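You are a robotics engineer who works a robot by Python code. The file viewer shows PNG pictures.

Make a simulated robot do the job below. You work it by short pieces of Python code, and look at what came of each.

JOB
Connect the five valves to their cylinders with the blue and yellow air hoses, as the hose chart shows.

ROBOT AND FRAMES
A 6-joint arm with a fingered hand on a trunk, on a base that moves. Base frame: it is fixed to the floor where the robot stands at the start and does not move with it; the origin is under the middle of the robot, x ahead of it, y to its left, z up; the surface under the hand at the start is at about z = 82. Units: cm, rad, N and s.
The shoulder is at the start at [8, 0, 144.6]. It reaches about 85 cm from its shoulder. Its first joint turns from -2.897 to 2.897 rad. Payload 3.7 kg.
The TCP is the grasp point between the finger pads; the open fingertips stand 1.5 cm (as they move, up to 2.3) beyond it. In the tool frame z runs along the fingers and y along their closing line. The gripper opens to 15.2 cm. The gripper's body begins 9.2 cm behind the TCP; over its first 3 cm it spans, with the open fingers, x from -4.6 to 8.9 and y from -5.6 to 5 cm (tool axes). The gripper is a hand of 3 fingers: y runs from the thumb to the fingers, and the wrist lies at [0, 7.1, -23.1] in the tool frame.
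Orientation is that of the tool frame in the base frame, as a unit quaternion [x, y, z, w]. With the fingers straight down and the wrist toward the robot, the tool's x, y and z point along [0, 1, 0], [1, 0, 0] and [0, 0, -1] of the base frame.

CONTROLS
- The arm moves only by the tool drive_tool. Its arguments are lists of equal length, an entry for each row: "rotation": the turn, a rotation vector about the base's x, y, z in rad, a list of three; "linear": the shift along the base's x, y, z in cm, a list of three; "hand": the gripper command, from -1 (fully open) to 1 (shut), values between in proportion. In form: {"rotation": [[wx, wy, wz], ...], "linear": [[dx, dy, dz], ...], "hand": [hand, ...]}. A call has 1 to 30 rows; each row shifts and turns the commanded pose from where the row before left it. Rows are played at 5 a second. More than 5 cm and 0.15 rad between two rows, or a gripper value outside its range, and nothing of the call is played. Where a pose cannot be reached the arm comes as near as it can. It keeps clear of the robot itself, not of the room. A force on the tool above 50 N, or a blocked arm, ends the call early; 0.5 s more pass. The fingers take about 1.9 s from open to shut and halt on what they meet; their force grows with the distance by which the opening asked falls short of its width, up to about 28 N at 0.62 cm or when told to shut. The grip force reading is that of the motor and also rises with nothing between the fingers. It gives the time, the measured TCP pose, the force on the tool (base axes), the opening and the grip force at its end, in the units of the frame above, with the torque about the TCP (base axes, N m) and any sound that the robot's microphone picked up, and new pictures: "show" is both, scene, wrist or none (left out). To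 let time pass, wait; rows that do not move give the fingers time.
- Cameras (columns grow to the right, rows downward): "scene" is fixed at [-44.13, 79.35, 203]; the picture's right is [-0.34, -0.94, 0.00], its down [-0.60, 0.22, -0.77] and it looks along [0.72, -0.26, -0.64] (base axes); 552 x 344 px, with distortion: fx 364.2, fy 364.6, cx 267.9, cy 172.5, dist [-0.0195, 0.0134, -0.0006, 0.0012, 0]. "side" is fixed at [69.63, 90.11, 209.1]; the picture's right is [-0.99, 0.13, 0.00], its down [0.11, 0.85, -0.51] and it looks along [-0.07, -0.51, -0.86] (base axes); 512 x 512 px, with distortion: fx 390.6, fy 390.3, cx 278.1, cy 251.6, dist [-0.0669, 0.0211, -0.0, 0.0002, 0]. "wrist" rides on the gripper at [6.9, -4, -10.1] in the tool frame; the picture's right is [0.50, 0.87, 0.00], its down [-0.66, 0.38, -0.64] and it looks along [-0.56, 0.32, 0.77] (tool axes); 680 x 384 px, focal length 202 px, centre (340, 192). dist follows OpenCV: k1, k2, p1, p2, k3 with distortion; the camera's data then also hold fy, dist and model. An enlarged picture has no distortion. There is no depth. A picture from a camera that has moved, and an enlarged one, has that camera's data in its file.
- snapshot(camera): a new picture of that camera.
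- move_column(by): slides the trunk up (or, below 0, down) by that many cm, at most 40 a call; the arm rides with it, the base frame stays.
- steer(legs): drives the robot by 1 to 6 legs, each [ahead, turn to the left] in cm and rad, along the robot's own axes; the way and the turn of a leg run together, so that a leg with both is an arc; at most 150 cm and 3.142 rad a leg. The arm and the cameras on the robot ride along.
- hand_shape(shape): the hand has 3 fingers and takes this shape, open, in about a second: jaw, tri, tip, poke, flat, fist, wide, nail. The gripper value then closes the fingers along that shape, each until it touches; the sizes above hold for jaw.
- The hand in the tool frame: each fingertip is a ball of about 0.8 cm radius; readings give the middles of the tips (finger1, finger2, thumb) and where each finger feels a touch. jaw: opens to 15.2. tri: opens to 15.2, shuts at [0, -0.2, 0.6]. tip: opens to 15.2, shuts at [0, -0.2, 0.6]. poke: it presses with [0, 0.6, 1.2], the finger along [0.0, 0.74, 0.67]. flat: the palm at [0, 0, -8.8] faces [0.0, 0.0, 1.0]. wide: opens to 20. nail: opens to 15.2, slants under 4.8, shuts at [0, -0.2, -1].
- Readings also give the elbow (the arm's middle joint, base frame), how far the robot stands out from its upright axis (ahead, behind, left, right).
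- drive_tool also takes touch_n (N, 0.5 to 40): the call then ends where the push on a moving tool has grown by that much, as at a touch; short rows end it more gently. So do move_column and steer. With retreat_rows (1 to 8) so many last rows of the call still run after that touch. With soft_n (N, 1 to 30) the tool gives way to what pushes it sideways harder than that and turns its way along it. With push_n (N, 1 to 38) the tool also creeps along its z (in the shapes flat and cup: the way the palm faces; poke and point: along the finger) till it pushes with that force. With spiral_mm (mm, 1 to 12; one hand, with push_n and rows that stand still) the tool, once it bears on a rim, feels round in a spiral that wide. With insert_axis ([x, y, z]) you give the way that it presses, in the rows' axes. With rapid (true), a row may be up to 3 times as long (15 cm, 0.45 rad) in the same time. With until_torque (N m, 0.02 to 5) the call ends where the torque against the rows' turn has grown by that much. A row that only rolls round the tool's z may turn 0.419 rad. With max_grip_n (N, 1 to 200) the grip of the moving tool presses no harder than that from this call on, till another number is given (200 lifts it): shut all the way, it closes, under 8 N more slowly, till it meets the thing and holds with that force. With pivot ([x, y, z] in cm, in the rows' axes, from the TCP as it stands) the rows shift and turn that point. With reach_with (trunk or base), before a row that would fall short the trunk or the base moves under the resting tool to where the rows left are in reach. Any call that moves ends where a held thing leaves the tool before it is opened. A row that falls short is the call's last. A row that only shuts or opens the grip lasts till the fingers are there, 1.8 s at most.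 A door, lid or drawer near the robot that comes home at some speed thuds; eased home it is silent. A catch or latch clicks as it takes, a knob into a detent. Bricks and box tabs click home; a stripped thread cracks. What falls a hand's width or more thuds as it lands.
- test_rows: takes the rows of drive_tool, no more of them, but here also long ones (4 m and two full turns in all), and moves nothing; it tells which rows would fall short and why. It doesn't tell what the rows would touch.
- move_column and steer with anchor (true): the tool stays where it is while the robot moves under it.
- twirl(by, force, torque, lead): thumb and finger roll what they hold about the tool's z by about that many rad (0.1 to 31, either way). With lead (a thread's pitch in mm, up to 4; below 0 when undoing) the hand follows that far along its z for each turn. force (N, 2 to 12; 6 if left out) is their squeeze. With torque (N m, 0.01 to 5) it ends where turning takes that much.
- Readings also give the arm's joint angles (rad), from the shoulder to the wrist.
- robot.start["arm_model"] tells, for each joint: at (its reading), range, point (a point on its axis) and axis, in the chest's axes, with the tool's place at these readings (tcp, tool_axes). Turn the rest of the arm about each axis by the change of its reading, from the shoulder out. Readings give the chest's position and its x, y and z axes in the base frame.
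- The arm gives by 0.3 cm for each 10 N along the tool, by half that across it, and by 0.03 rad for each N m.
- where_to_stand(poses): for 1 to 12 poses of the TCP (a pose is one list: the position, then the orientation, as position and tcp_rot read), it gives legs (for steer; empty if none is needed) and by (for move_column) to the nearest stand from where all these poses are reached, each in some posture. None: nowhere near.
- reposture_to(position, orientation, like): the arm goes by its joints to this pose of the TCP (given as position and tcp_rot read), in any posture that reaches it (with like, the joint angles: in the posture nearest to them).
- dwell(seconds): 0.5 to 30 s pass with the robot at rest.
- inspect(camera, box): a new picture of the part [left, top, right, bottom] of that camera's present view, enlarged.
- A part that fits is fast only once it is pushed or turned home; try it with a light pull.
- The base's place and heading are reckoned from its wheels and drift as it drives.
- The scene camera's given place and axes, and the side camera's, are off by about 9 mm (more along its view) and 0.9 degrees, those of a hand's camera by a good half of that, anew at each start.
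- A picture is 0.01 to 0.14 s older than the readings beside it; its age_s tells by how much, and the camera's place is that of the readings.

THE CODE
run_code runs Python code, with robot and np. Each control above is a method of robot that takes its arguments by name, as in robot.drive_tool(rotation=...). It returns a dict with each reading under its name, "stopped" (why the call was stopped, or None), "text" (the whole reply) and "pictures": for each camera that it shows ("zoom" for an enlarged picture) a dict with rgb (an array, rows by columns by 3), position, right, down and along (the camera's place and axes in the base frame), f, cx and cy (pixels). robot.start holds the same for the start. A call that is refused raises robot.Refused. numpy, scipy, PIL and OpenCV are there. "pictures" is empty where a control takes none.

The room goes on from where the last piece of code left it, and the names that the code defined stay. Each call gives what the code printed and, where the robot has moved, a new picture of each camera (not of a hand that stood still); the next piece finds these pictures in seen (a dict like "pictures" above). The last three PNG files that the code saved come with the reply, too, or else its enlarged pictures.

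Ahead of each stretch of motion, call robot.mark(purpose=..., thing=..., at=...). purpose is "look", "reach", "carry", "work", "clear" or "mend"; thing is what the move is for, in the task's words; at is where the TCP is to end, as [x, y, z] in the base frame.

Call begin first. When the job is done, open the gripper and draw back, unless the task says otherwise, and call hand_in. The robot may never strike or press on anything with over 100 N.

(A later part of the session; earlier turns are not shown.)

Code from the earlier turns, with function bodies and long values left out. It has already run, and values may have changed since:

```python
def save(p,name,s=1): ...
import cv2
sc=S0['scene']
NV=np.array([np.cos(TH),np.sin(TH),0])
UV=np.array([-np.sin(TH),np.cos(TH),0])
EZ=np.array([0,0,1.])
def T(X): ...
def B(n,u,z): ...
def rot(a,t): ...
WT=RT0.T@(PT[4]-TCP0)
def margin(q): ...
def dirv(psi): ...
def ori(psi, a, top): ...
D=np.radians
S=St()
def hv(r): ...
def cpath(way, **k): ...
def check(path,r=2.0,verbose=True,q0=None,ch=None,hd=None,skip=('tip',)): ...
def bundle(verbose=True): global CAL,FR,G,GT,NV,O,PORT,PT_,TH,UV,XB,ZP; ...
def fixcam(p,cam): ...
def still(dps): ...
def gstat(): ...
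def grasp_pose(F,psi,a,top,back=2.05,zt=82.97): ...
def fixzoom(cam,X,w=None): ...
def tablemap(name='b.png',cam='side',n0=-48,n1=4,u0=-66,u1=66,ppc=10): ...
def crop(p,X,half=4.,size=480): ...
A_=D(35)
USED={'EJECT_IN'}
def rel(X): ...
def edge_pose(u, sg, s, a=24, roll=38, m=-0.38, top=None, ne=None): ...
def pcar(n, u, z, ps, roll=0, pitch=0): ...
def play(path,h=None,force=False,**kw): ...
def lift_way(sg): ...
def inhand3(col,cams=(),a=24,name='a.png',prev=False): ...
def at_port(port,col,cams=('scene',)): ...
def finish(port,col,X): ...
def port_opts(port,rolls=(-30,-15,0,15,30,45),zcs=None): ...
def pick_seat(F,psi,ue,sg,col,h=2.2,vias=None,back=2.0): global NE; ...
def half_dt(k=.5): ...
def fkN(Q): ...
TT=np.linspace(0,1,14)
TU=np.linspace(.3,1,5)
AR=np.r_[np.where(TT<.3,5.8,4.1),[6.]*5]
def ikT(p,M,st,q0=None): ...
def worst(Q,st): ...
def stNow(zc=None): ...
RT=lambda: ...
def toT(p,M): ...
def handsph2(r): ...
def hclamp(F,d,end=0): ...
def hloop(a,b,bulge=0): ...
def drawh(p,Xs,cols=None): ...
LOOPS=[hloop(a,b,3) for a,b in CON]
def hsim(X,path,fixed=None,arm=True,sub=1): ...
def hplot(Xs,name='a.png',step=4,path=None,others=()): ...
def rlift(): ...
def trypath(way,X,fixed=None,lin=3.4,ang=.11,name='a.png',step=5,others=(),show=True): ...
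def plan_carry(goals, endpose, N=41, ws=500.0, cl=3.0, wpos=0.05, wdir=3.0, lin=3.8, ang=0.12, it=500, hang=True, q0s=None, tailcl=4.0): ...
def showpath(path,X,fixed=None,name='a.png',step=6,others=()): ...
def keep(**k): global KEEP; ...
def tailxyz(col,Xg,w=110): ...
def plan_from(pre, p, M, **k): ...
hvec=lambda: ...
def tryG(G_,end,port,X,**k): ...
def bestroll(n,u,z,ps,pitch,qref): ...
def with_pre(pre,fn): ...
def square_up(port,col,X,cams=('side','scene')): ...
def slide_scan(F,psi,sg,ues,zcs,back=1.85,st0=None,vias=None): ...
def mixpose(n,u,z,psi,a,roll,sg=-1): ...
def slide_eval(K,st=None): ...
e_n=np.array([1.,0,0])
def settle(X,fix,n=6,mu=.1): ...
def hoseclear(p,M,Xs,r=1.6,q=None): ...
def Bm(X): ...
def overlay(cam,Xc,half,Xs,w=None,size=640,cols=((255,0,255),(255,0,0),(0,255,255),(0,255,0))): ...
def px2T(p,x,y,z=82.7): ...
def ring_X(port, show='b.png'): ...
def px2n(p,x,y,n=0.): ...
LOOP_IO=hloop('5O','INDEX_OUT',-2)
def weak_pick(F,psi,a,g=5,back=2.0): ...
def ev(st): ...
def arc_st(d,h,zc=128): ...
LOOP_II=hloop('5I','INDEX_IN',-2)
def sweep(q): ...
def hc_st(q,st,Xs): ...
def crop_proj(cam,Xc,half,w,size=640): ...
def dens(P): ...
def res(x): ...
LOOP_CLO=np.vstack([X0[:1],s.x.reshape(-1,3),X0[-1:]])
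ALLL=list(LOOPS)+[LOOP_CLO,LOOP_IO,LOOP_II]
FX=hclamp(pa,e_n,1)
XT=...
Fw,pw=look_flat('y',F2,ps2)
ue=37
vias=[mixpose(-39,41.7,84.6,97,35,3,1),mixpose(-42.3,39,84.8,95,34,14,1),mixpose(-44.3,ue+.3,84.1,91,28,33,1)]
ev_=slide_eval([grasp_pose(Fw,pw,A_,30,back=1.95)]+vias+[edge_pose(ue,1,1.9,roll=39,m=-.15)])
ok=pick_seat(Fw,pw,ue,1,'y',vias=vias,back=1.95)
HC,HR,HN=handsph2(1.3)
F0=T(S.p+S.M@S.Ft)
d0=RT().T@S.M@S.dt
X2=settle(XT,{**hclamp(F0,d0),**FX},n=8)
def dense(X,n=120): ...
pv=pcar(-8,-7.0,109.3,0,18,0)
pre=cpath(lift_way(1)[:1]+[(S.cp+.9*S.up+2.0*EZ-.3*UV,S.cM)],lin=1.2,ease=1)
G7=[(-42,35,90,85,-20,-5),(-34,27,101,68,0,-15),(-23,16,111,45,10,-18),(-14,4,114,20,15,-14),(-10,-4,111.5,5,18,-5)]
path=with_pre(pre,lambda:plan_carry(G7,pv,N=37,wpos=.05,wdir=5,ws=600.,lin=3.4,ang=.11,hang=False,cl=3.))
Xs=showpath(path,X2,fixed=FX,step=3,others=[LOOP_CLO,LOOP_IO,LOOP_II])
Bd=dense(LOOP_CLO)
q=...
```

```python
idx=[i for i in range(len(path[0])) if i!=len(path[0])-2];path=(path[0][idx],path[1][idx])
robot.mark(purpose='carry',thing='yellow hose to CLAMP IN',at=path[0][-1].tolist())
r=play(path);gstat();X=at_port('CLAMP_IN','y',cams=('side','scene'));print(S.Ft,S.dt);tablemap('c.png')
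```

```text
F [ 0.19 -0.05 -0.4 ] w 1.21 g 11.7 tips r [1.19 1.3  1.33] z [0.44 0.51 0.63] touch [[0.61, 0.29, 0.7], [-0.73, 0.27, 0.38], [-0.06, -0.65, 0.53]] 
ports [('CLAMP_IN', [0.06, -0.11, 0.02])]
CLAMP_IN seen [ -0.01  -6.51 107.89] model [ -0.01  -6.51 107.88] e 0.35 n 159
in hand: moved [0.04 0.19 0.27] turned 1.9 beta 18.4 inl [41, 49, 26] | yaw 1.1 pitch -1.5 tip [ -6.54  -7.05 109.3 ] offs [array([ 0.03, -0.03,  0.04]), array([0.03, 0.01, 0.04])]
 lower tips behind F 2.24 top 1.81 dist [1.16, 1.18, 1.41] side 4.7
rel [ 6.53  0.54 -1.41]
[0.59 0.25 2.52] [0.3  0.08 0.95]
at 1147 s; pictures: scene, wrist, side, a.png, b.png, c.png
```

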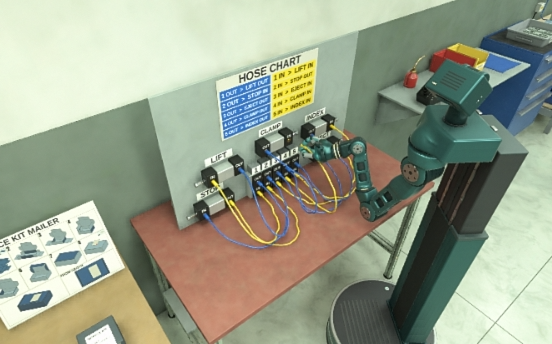

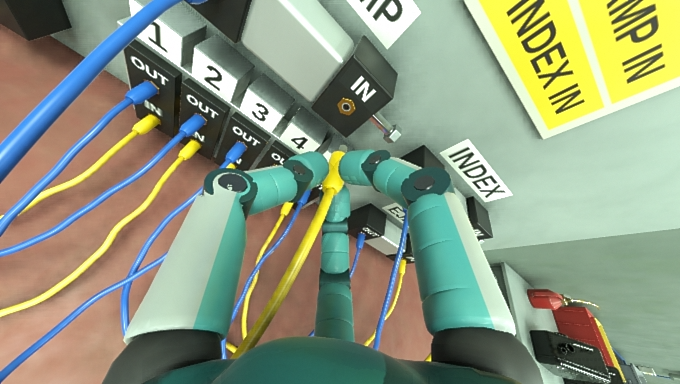

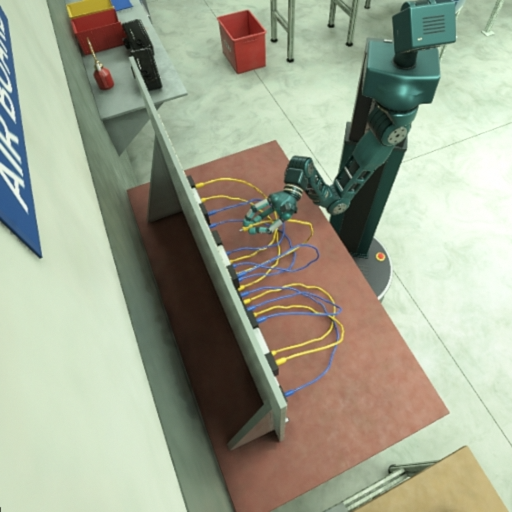

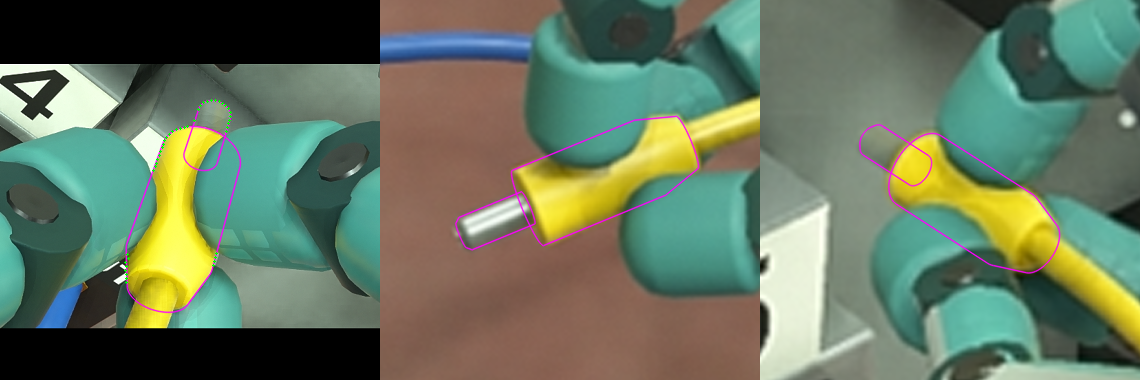

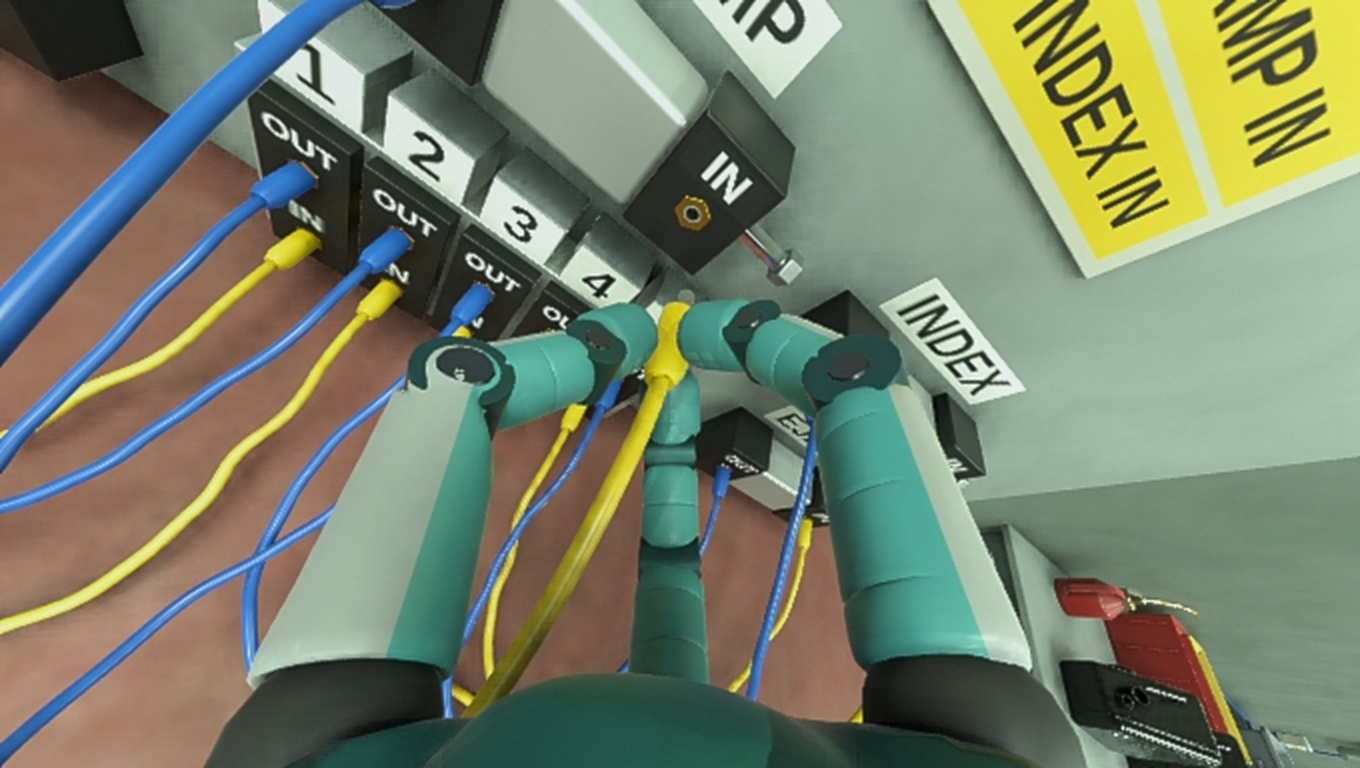

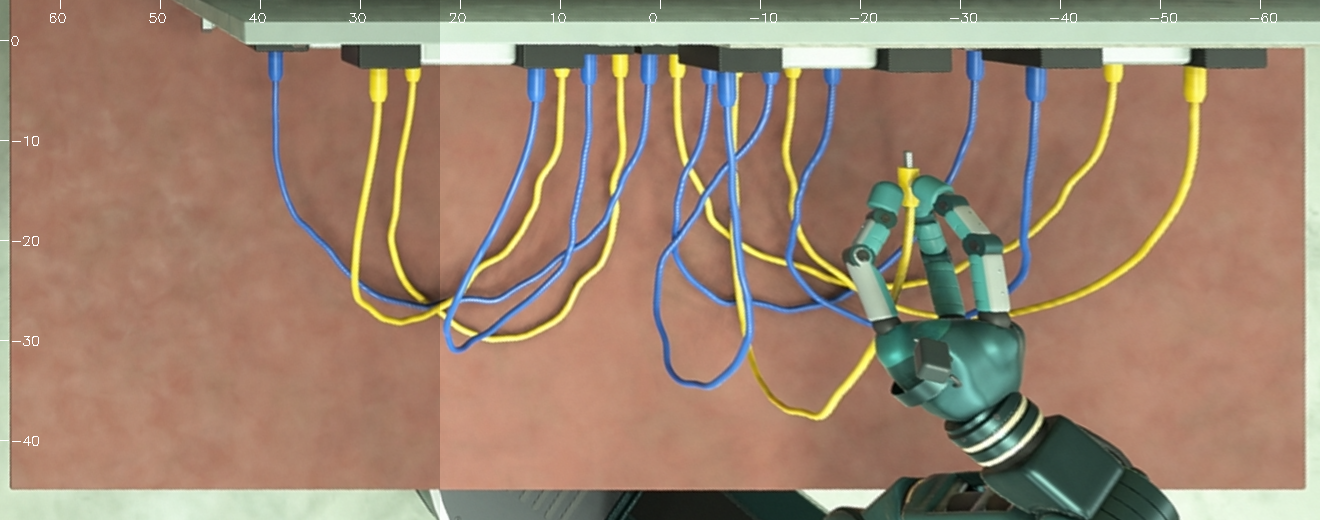

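```python
X=square_up('CLAMP_IN','y',X)
Xr=ring_X('CLAMP_IN',show='c.png');print(T(X),rel(X),rel(Xr))
F1=S.Ft.copy()
for a in (0,.5,1):
    S.Ft=F1-a*(F1-S.F0);print(a,rel(Xr))
S.Ft=F1
```

```text
rows 6 joint margin 0.19 max step 0.05 clear (5.7, 'finger', 'CLAMP', 5) end q [ 1.02  0.35  2.19  0.76 -1.5   1.21]
(3.1, 'finger', 'CLAMP') margin 0.48
CLAMP_IN seen [  0.03  -6.58 107.85] model [ -0.01  -6.51 107.88] e 0.55 n 186
in hand: moved [-0.13 -0.05 -0.18] turned 0.4 beta 17.9 inl [44, 50, 32] | yaw -0.1 pitch -0.5 tip [ -1.6   -6.4  107.71] offs [array([ 0.12, -0.07,  0.07]), array([ 0.01, -0.05,  0.05])]
 lower tips behind F 2.02 top 1.60 dist [1.22, 1.16, 1.39] side 4.5
rel [ 1.61 -0.18  0.15] Ft moved [-0.13 -0.05 -0.18]
F [0.56 0.16 0.4 ] w 1.24 g 10.7 tips r [1.19 1.3  1.33] z [0.44 0.51 0.63] touch [[0.66, 0.28, 0.7], [-0.67, 0.28, 0.47], [-0.15, -0.71, 0.49]] 
ring [ -6.55 107.88   0.39] 247
[  0.01  -6.57 107.86] [ 1.61 -0.18  0.15] [ 1.6  -0.16  0.17]
0 [ 1.6  -0.16  0.17]
0.5 [ 1.49 -0.15  0.13]
1 [ 1.38 -0.14  0.1 ]
at 1149 s; pictures: scene, wrist, side, a.png, b.png, c.png
```

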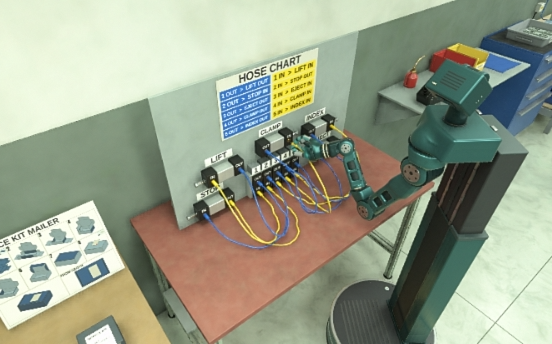

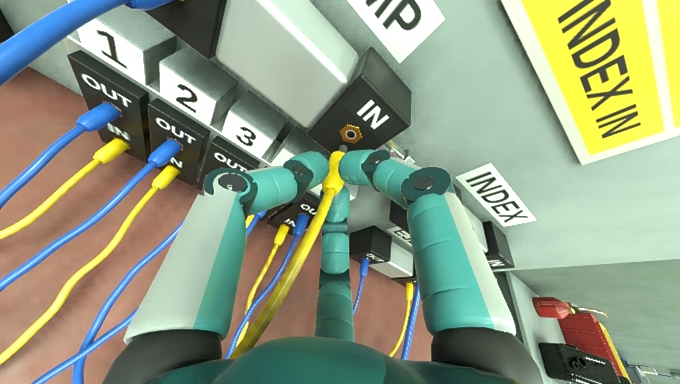

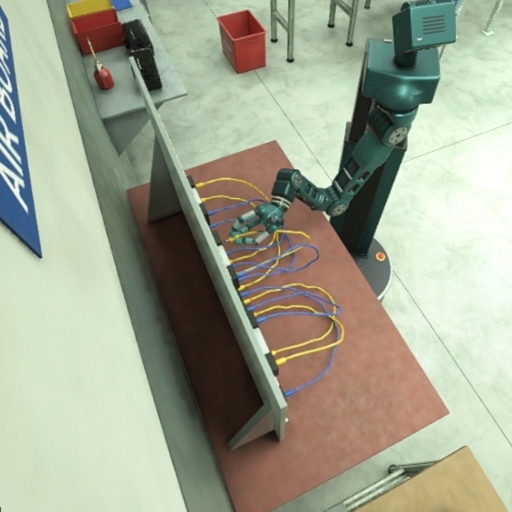

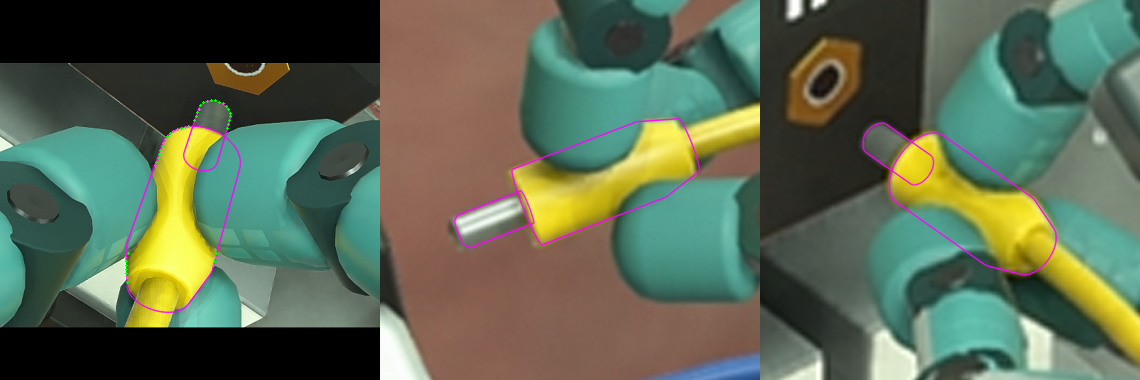

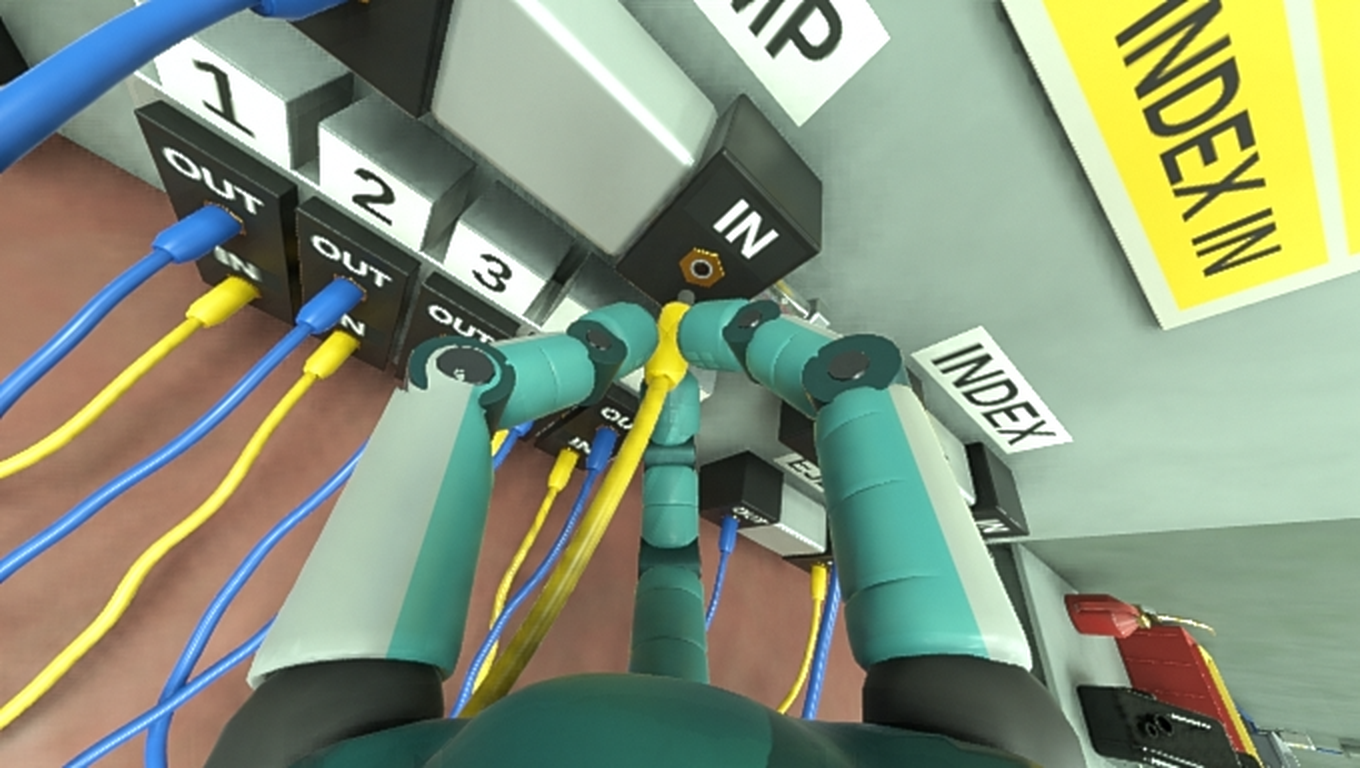

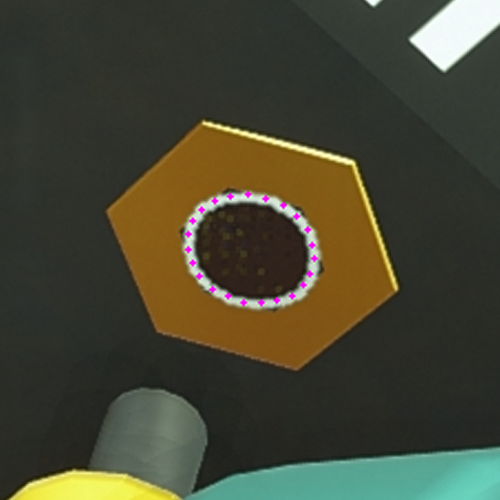

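```python
S.Ft=S.Ft-.35*(S.Ft-S.F0); X=(X+Xr)/2; ok=finish('CLAMP_IN','y',X);print(ok)
```

```text
entered 0.49, stopped False F [-3.94 -0.37  2.1 ] w 1.29 g 16.1 tips r [1.1 1.3 1.2] z [0.46 0.51 0.5 ] touch [[0.67, 0.3, 0.6], [-0.71, 0.34, 0.32], [-0.12, -0.68, 0.49]] 
HEARD snap
 push 1.02 moved 0.39 [-9.4 -0.3  2.5] snap
F [-9.42 -0.32  2.5 ] w 1.35 g 24.2 tips r [1.1  1.25 1.2 ] z [0.46 0.49 0.5 ] touch [[0.63, 0.31, 0.69], [-0.75, 0.34, 0.4], [-0.11, -0.65, 0.49]] 
pull [6.8 1.4 3.8] moved 0.05
F [ 0.06  0.61 -0.4 ] w 2.8 g 0.1 tips r [2.17 2.16 2.27] z [0.64 0.59 0.66] touch None 
gap 0.28 yaw 1.5 pitch 3.2 inl [94]
20 seated
True
at 1157 s; pictures: scene, wrist, side, a.png, c.png
```

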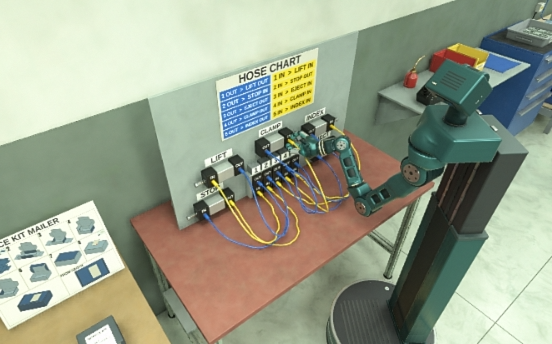

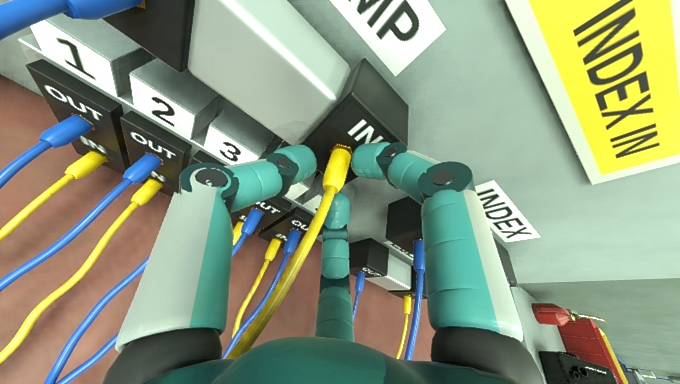

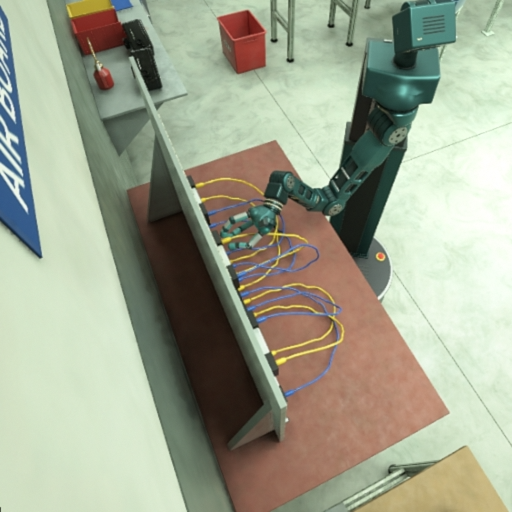

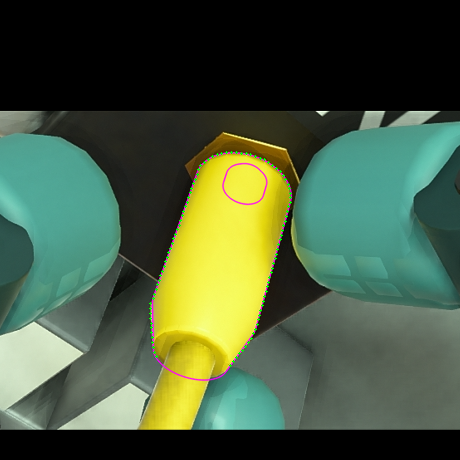

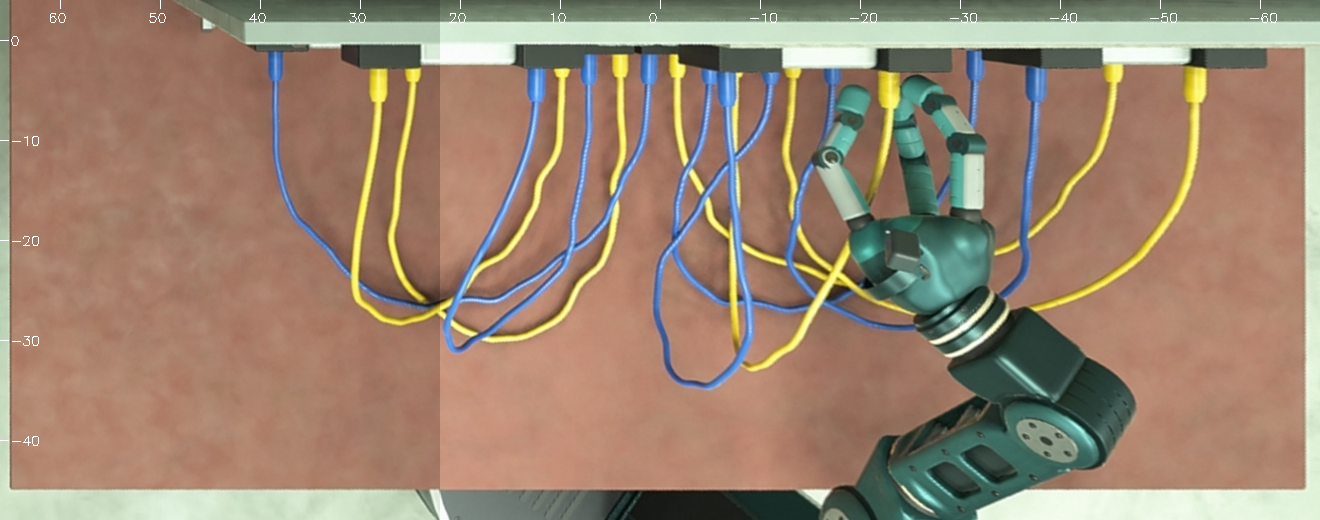

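```python
LOOP_CI=settle(Xs[-1],{**hclamp(PT_['CLAMP_IN'],e_n),**FX},n=6,mu=.3);ALLL=list(LOOPS)+[LOOP_CLO,LOOP_IO,LOOP_II,LOOP_CI]
print(S.q)
st=stNow();cand=[]
for n_,u_,z_,hd in((-22,-45,124,-40),(-26,-50,124,-50),(-28,-55,122,-55),(-20,-38,126,-30)):
    for a in(0,10):
        for ro in(0,20,40):
            M=rot(dirv(D(hd)),D(ro))@ori(D(hd),D(a),30);p=B(n_,u_,z_);q=ikT(*toT(p,M),st,S.q)
            if q is not None and margin(q)>.15: cand.append((round(np.linalg.norm(q-S.q),2),n_,u_,z_,hd,a,ro,q.round(2),round(margin(q),2),worst(q,st),hc_st(q,st,ALLL)))
for c in sorted(cand,key=lambda t:t[0]): print(c)
```

```text
[ 1.02  0.4   2.09  0.76 -1.46  1.18]
(np.float64(1.14), -28, -55, 122, -55, 0, 20, array([ 2.12,  0.49,  2.34,  0.88, -1.48,  1.19]), np.float64(0.23), (0.5, 0, 'upper/column'), (23.0, 'upper', [-25.0, -25.0, 89.0]))
(np.float64(1.17), -28, -55, 122, -55, 0, 0, array([ 2.09,  0.56,  2.35,  0.76, -1.73,  0.99]), np.float64(0.21), (0.8, 0, 'upper/column'), (22.7, 'upper', [-25.0, -25.0, 89.0]))
(np.float64(1.19), -22, -45, 124, -40, 10, 20, array([ 1.99,  0.66,  2.4 ,  1.09, -1.77,  1.48]), np.float64(0.16), (2.53, 0, 'upper/column'), (21.3, 'upper', [-23.0, -26.0, 91.0]))
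(np.float64(1.19), -28, -55, 122, -55, 0, 40, array([ 2.12,  0.42,  2.32,  0.96, -1.21,  1.37]), np.float64(0.25), (0.35, 0, 'upper/column'), (23.1, 'upper', [-25.0, -25.0, 89.0]))
(np.float64(1.23), -22, -45, 124, -40, 10, 40, array([ 2.03,  0.56,  2.38,  1.18, -1.48,  1.61]), np.float64(0.18), (1.83, 0, 'upper/column'), (21.6, 'upper', [-25.0, -25.0, 89.0]))
(np.float64(1.23), -28, -55, 122, -55, 10, 20, array([ 2.15,  0.62,  2.3 ,  0.97, -1.68,  1.36]), np.float64(0.27), (-0.25, 0, 'upper/column'), (24.2, 'upper', [-24.0, -31.0, 87.0]))
(np.float64(1.25), -26, -50, 124, -50, 10, 20, array([ 2.08,  0.66,  2.4 ,  1.  , -1.76,  1.48]), np.float64(0.16), (1.18, 0, 'upper/column'), (23.1, 'upper', [-24.0, -31.0, 87.0]))
(np.float64(1.29), -26, -50, 124, -50, 10, 40, array([ 2.12,  0.56,  2.39,  1.09, -1.47,  1.62]), np.float64(0.18), (0.25, 0, 'upper/column'), (23.2, 'upper', [-25.0, -25.0, 89.0]))
(np.float64(1.29), -28, -55, 122, -55, 10, 40, array([ 2.19,  0.53,  2.28,  1.09, -1.4 ,  1.5 ]), np.float64(0.29), (-0.8, 0, 'upper/column'), (24.4, 'upper', [-25.0, -25.0, 89.0]))
at 1157 s; pictures: none, as the robot has not moved
```

```python
cs=T(fixcam(sc,'scene')['position']);print(cs)
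def occl(q):
    p,M,pts=fkN(q[None]);W=p+M@WT;E=pts[:,2];S0=pts[:,1]
    C=np.concatenate([p[:,None]+np.einsum('nij,kj->nki',M,HC),E[:,None]+TT[None,:,None]*(W-E)[:,None],S0[:,None]+TU[None,:,None]*(E-S0)[:,None]],1)[0];Rr=np.r_[HR,AR]
    C=C@rot(EZ,D(st[2])).T+[st[0],st[1],st[3]];o=[]
    for k,P in PT_.items():
        v=(P-cs)/np.linalg.norm(P-cs);w=C-cs;o.append((np.linalg.norm(w-np.outer(w@v,v),axis=1)-Rr).min())
    return round(min(o),1)
HC,HR,HN=handsph2(7.5);cand=[]
for n_,u_,z_,hd in((-44,30,106,65),(-48,32,104,70),(-40,28,110,55),(-46,34,110,65)):
    for a in(5,15):
        for ro in(0,20):
            M=rot(dirv(D(hd)),D(ro))@ori(D(hd),D(a),30);p=B(n_,u_,z_);q=ikT(*toT(p,M),st,S.q)
            if q is not None and margin(q)>.15: cand.append((round(np.linalg.norm(q-S.q),2),n_,u_,z_,hd,a,ro,q.round(2),round(margin(q),2),worst(q,st),hc_st(q,st,ALLL)[:2],occl(q)))
for c in sorted(cand,key=lambda t:t[0]): print(c)
```

```text
[-101.41   83.02  203.31]
(np.float64(1.22), -48, 32, 104, 70, 15, 20, array([-0.07,  0.02,  2.38,  0.95, -1.43,  0.99]), np.float64(0.18), (9.0, 0, 'tip/table'), (18.3, 'fore'), np.float64(16.5))
(np.float64(1.25), -44, 30, 106, 65, 5, 20, array([-0.  , -0.08,  2.41,  0.95, -1.24,  0.85]), np.float64(0.16), (8.76, 0, 'upper/column'), (17.0, 'wrist'), np.float64(12.7))
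(np.float64(1.37), -48, 32, 104, 70, 5, 20, array([-0.12, -0.1 ,  2.34,  0.96, -1.17,  0.78]), np.float64(0.23), (8.55, 0, 'upper/column'), (18.1, 'wrist'), np.float64(17.1))
(np.float64(1.41), -48, 32, 104, 70, 5, 0, array([-0.18, -0.06,  2.41,  0.68, -1.35,  0.71]), np.float64(0.16), (8.97, 0, 'upper/column'), (20.4, 'fore'), np.float64(18.6))
at 1157 s; pictures: none, as the robot has not moved
```

```python
Pe=B(-48,32,104);Me=rot(dirv(D(70)),D(20))@ori(D(70),D(15),30)
HC,HR,HN=handsph2(2.2)
pre=[(S.cp-2.2*NV+2.3*EZ-.6*UV,S.cM),(S.cp-5.0*NV+5.8*EZ-.6*UV,S.cM)]
path=plan_from(pre,Pe,Me,up=0,cl=3.5,zmin=0);check(path,2.2)
n=len(path[0]);Hh=np.interp(np.arange(n),[0,n-10,n-2],[S.h,S.h,-1.])
q=S.q
for i,(p,M) in enumerate(zip(*path)):
    q=ikT(*toT(p,M),stNow(),q);HC,HR,HN=handsph2(float(np.interp(Hh[i],[-1,S.h],[8.4,2.2])));print(i,T(p).round(0),q.round(2),round(Hh[i],2),hc_st(q,stNow(),ALLL))
```

```text
((3.38, 32, 'finger/clo'), 'margin 0.10 elbow 2.35', 80)  every row is in reach
((1.34, 0, 'tip/blocks'), 'margin 0.10 elbow 2.12', 22) every row is in reach [[-3.0, -7.0, 109.0], [-7.0, -7.0, 112.0], [-10.0, -0.0, 115.0], [-16.0, 10.0, 116.0], [-23.0, 20.0, 114.0], [-32.0, 26.0, 110.0], [-43.0, 31.0, 106.0], [-48.0, 32.0, 104.0]]
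rows 22 joint margin 0.10 max step 0.08 clear (3.9, 'finger', 'CLAMP', 0) end q [-0.07  0.02  2.38  0.95 -1.43  0.99]
0 [ -3.  -7. 109.] [ 1.03  0.4   2.12  0.77 -1.48  1.19] 0.63 (0.8, 'tip', [-3.0, -7.0, 108.0])
1 [ -4.  -7. 110.] [ 1.04  0.4   2.16  0.77 -1.52  1.22] 0.63 (1.1, 'tip', [-3.0, -7.0, 108.0])
2 [ -5.  -7. 111.] [ 1.04  0.41  2.22  0.78 -1.57  1.26] 0.63 (1.5, 'tip', [-6.0, -7.0, 108.0])
3 [ -7.  -7. 112.] [ 1.05  0.43  2.28  0.78 -1.63  1.32] 0.63 (2.7, 'tip', [-6.0, -7.0, 108.0])
4 [ -8.  -6. 114.] [ 1.03  0.44  2.35  0.8  -1.68  1.36] 0.63 (4.0, 'tip', [-9.0, -7.0, 107.0])
5 [ -9.  -3. 115.] [ 0.98  0.43  2.38  0.81 -1.68  1.35] 0.63 (4.5, 'finger', [-11.0, -7.0, 106.0])
6 [-10.  -0. 115.] [ 0.92  0.41  2.4   0.82 -1.66  1.32] 0.63 (5.4, 'finger', [-14.0, -7.0, 105.0])
7 [-12.   3. 115.] [ 0.86  0.39  2.42  0.83 -1.65  1.29] 0.63 (7.1, 'tip', [-11.0, 5.0, 106.0])
8 [-14.   7. 116.] [ 0.79  0.37  2.44  0.85 -1.63  1.26] 0.63 (6.1, 'finger', [-17.0, 4.0, 105.0])
9 [-16.  10. 116.] [ 0.72  0.35  2.46  0.86 -1.61  1.23] 0.63 (5.9, 'finger', [-17.0, 4.0, 105.0])
10 [-18.  14. 116.] [ 0.64  0.33  2.46  0.87 -1.59  1.2 ] 0.63 (7.1, 'finger', [-17.0, 4.0, 105.0])
11 [-20.  17. 115.] [ 0.57  0.3   2.47  0.89 -1.57  1.18] 0.63 (8.8, 'finger', [-20.0, 4.0, 105.0])
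12 [-23.  20. 114.] [ 0.5   0.27  2.47  0.9  -1.56  1.15] 0.63 (11.0, 'finger', [-20.0, 4.0, 105.0])
13 [-26.  22. 113.] [ 0.42  0.23  2.47  0.91 -1.54  1.13] 0.43 (12.7, 'finger', [-22.0, 3.0, 103.0])
14 [-29.  24. 112.] [ 0.35  0.19  2.46  0.92 -1.52  1.11] 0.22 (13.9, 'fore', [-30.0, -6.0, 93.0])
15 [-32.  26. 110.] [ 0.28  0.16  2.45  0.92 -1.51  1.09] 0.02 (14.8, 'tip', [-19.0, 26.0, 95.0])
16 [-36.  28. 109.] [ 0.2   0.12  2.44  0.93 -1.49  1.07] -0.18 (15.5, 'tip', [-21.0, 26.0, 93.0])
17 [-39.  29. 108.] [ 0.13  0.09  2.43  0.94 -1.48  1.05] -0.39 (16.1, 'fore', [-29.0, 3.0, 98.0])
18 [-43.  31. 106.] [ 0.05  0.06  2.41  0.94 -1.46  1.03] -0.59 (16.9, 'fore', [-29.0, 3.0, 98.0])
19 [-45.  31. 105.] [-0.01  0.04  2.4   0.95 -1.45  1.01] -0.8 (17.6, 'fore', [-29.0, 3.0, 98.0])
20 [-47.  32. 104.] [-0.05  0.02  2.39  0.95 -1.44  1.  ] -1.0 (18.0, 'fore', [-29.0, 3.0, 98.0])
21 [-48.  32. 104.] [-0.07  0.02  2.38  0.95 -1.43  0.99] -1.0 (18.3, 'fore', [-29.0, 3.0, 98.0])
at 1157 s; pictures: scene, wrist, side
```

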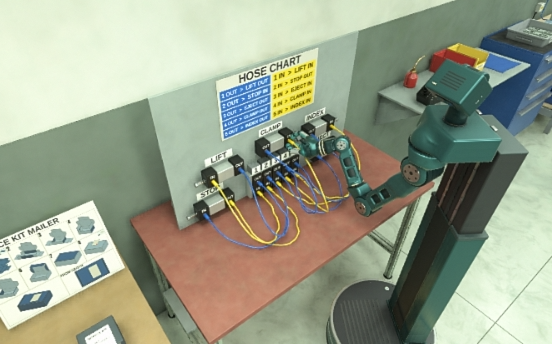

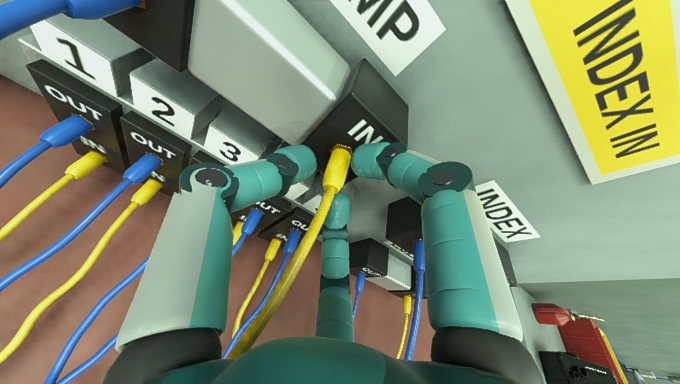

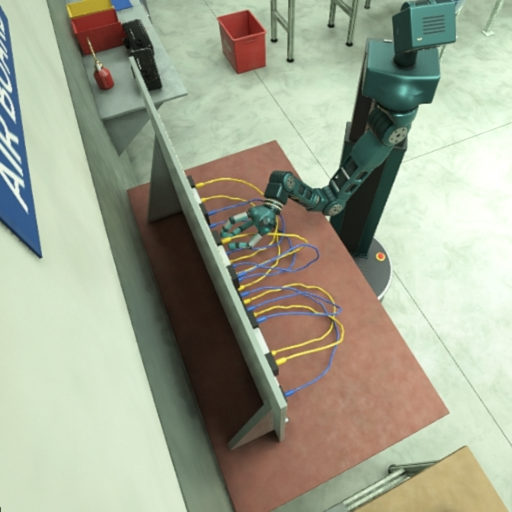

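```python
robot.mark(purpose='clear',thing='hand clear of the hoses',at=Pe.tolist())
r=play(path,Hh);gstat();print(r['stopped'],r.get('heard'))
def zbox(cam,box):
    return robot.inspect(camera=cam,box=box)['pictures']['zoom']['rgb']
from PIL import Image as _Im
a=zbox('scene',[185,100,385,260]);_Im.fromarray(a).resize((1280,int(1280*a.shape[0]/a.shape[1])),_Im.LANCZOS).save('a.png');print(a.shape)
b=zbox('scene',[205,40,330,145]);_Im.fromarray(b).resize((900,int(900*b.shape[0]/b.shape[1])),_Im.LANCZOS).save('b.png')
tablemap('c.png')
```

```text
F [-0.17  0.88  0.  ] w 12.17 g 0.0 tips r [7.27 7.26 7.42] z [0.63 0.7  0.63] touch None 
None None
(347, 552, 3)
at 1162 s; pictures: scene, wrist, side, a.png, b.png, c.png
```

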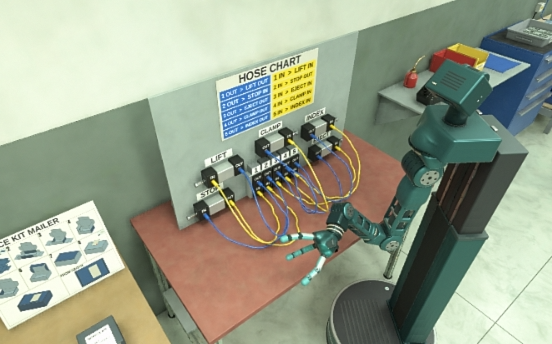

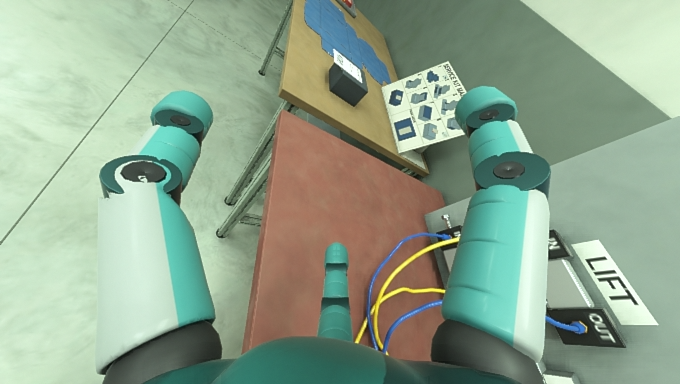

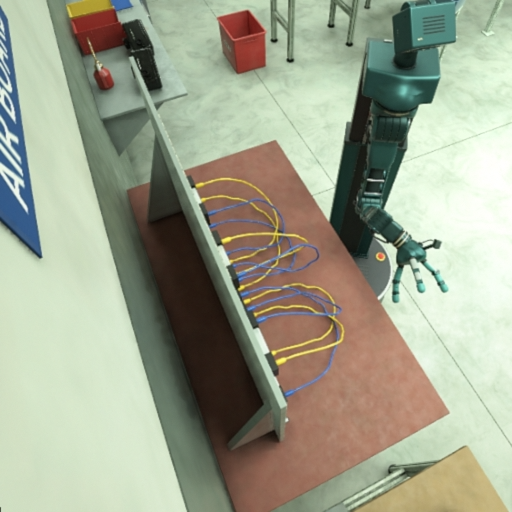

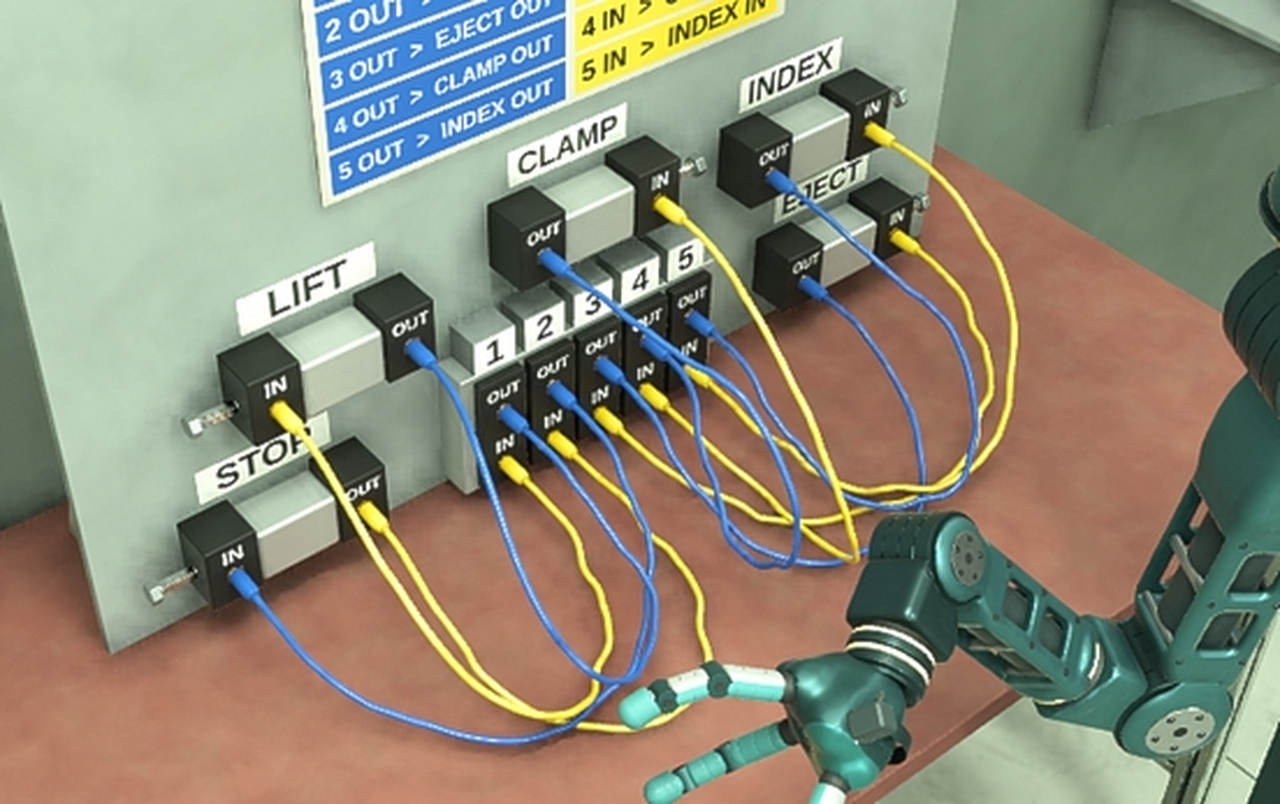

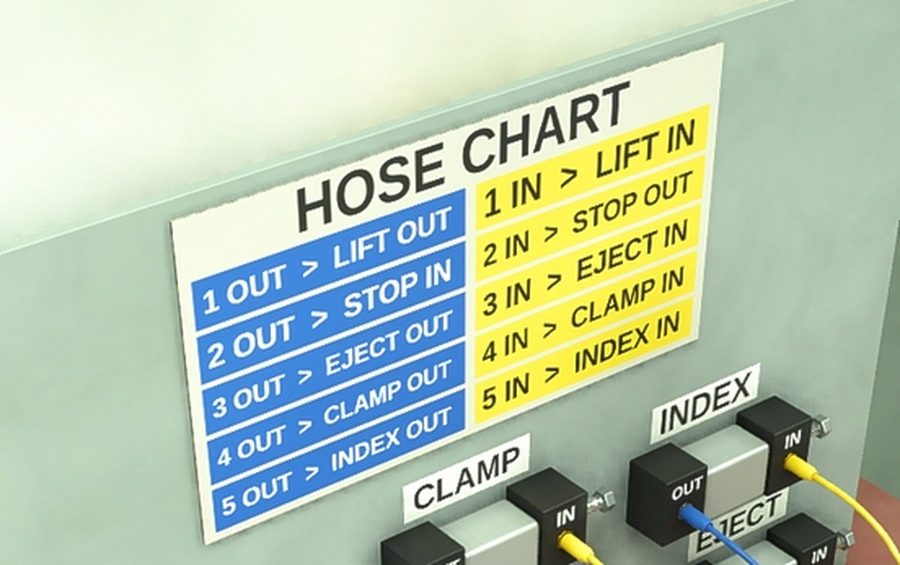

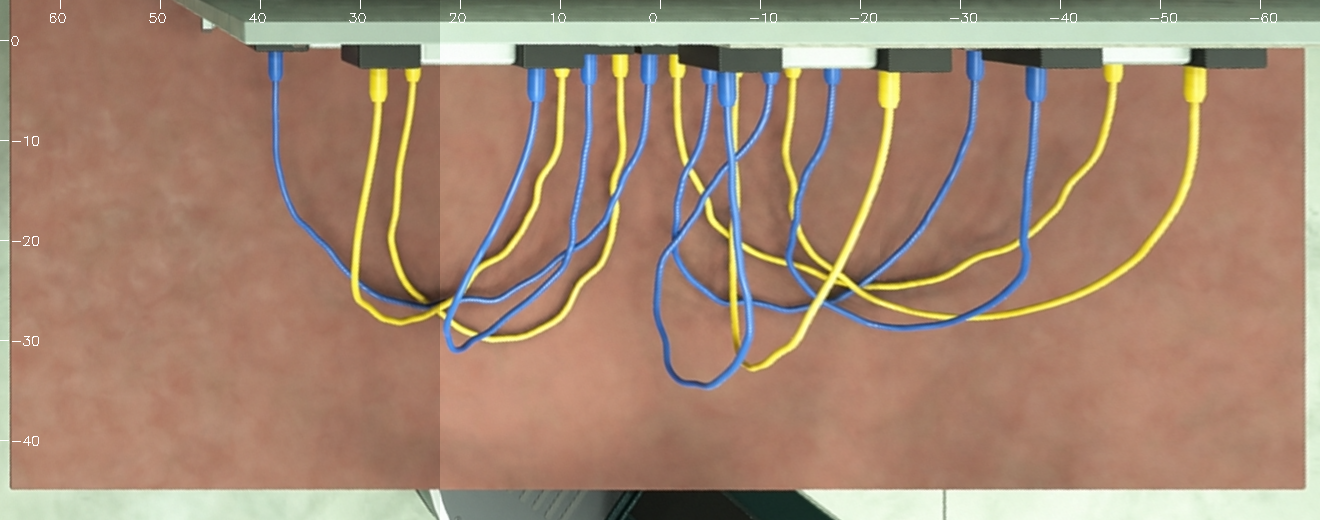

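```python
tiles=[];gaps={}
order=['1O','2O','3O','4O','5O','LIFT_OUT','STOP_IN','EJECT_OUT','CLAMP_OUT','INDEX_OUT','1I','2I','3I','4I','5I','LIFT_IN','STOP_OUT','EJECT_IN','CLAMP_IN','INDEX_IN']
for k in order:
    Xp=B(*PT_[k]);p=fixzoom('scene',Xp);im=np.ascontiguousarray(crop(p,Xp-1.2*NV,3.2,220));cv2.putText(im,k,(4,212),cv2.FONT_HERSHEY_SIMPLEX,.6,(255,80,255),2);tiles.append(im)
save(np.vstack([np.hstack(tiles[i:i+5]) for i in range(0,20,5)]),'a.png')
s0=robot.start['pictures'];ims=[]
for cam in('scene','side'):
    now=robot.snapshot(camera=cam)['pictures'][cam]['rgb']
    if cam in s0: ims.append(np.hstack([s0[cam]['rgb'],now]))
for im,nm in zip(ims,('b.png','c.png')): save(im,nm)
print(sorted(USED),len(USED))
```

```text
['1I', '1O', '2I', '2O', '3I', '3O', '4I', '4O', '5I', '5O', 'CLAMP_IN', 'CLAMP_OUT', 'EJECT_IN', 'EJECT_OUT', 'INDEX_IN', 'INDEX_OUT', 'LIFT_IN', 'LIFT_OUT', 'STOP_IN', 'STOP_OUT'] 20
at 1162 s; pictures: a.png, b.png, c.png
```

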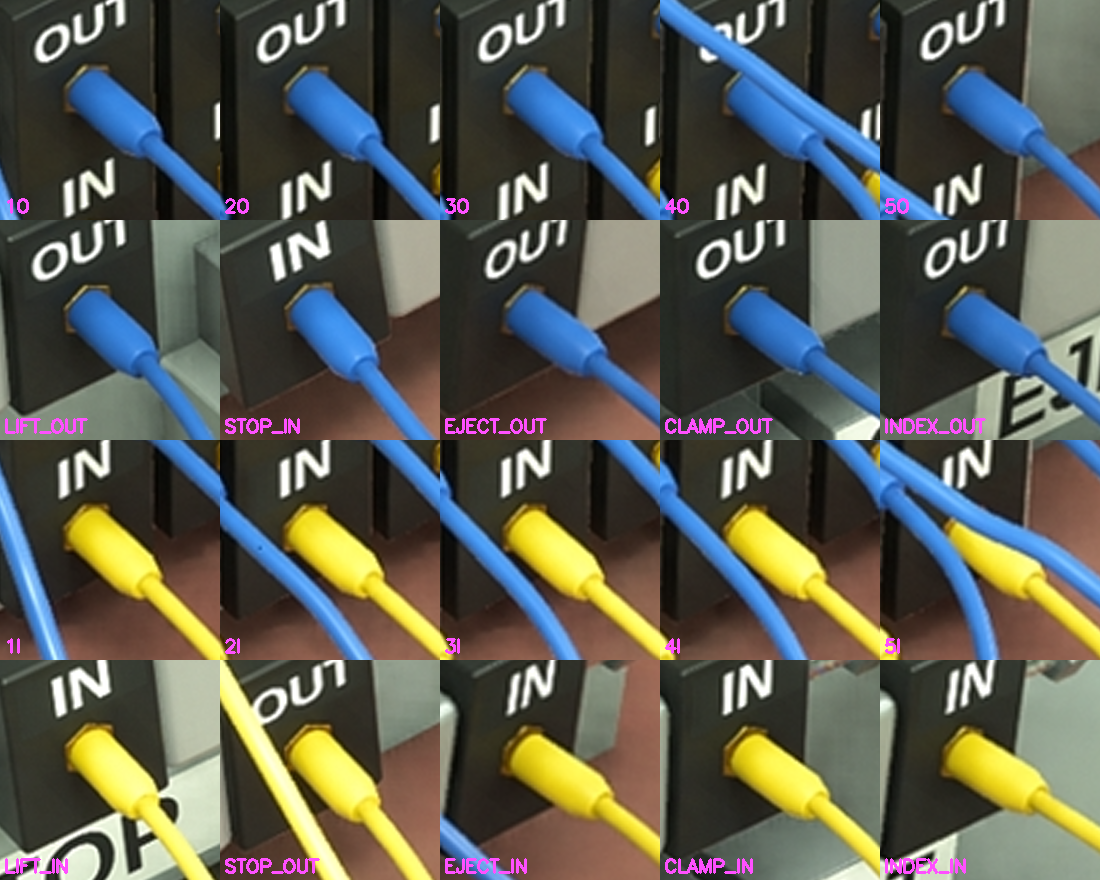

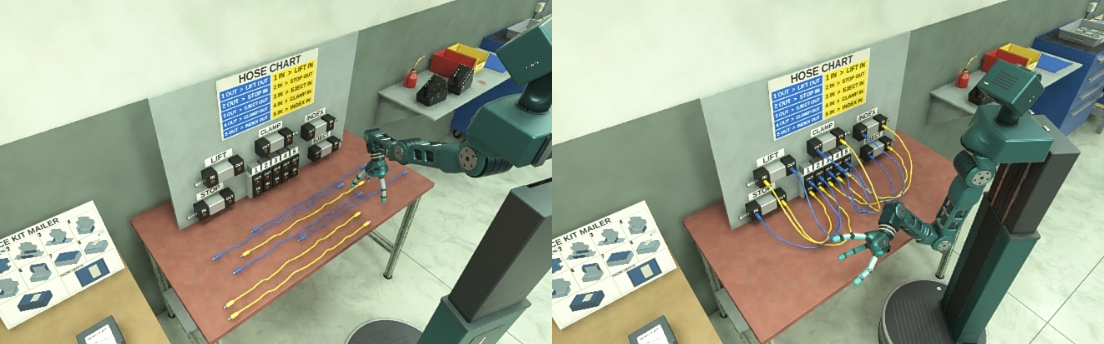

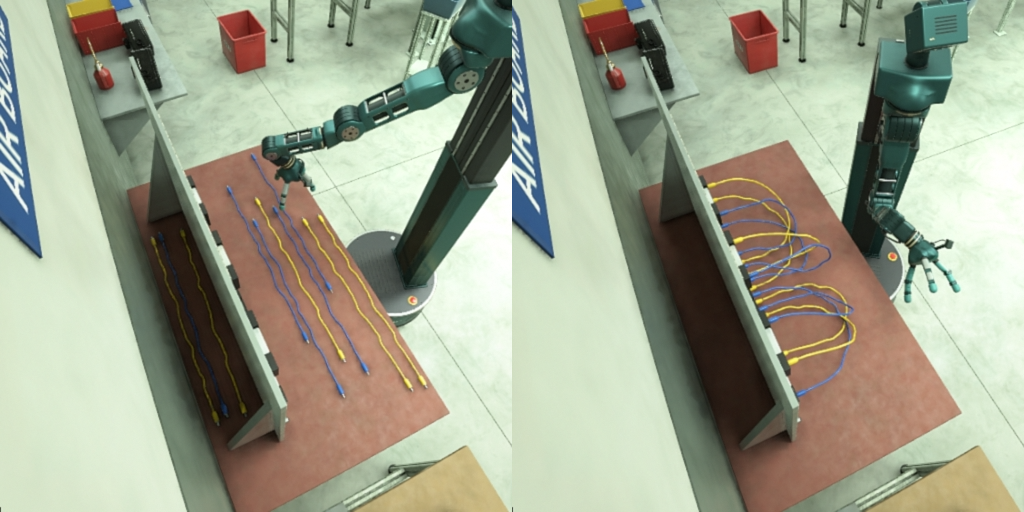

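Request:
hand_in()

```text
Handed in.
```

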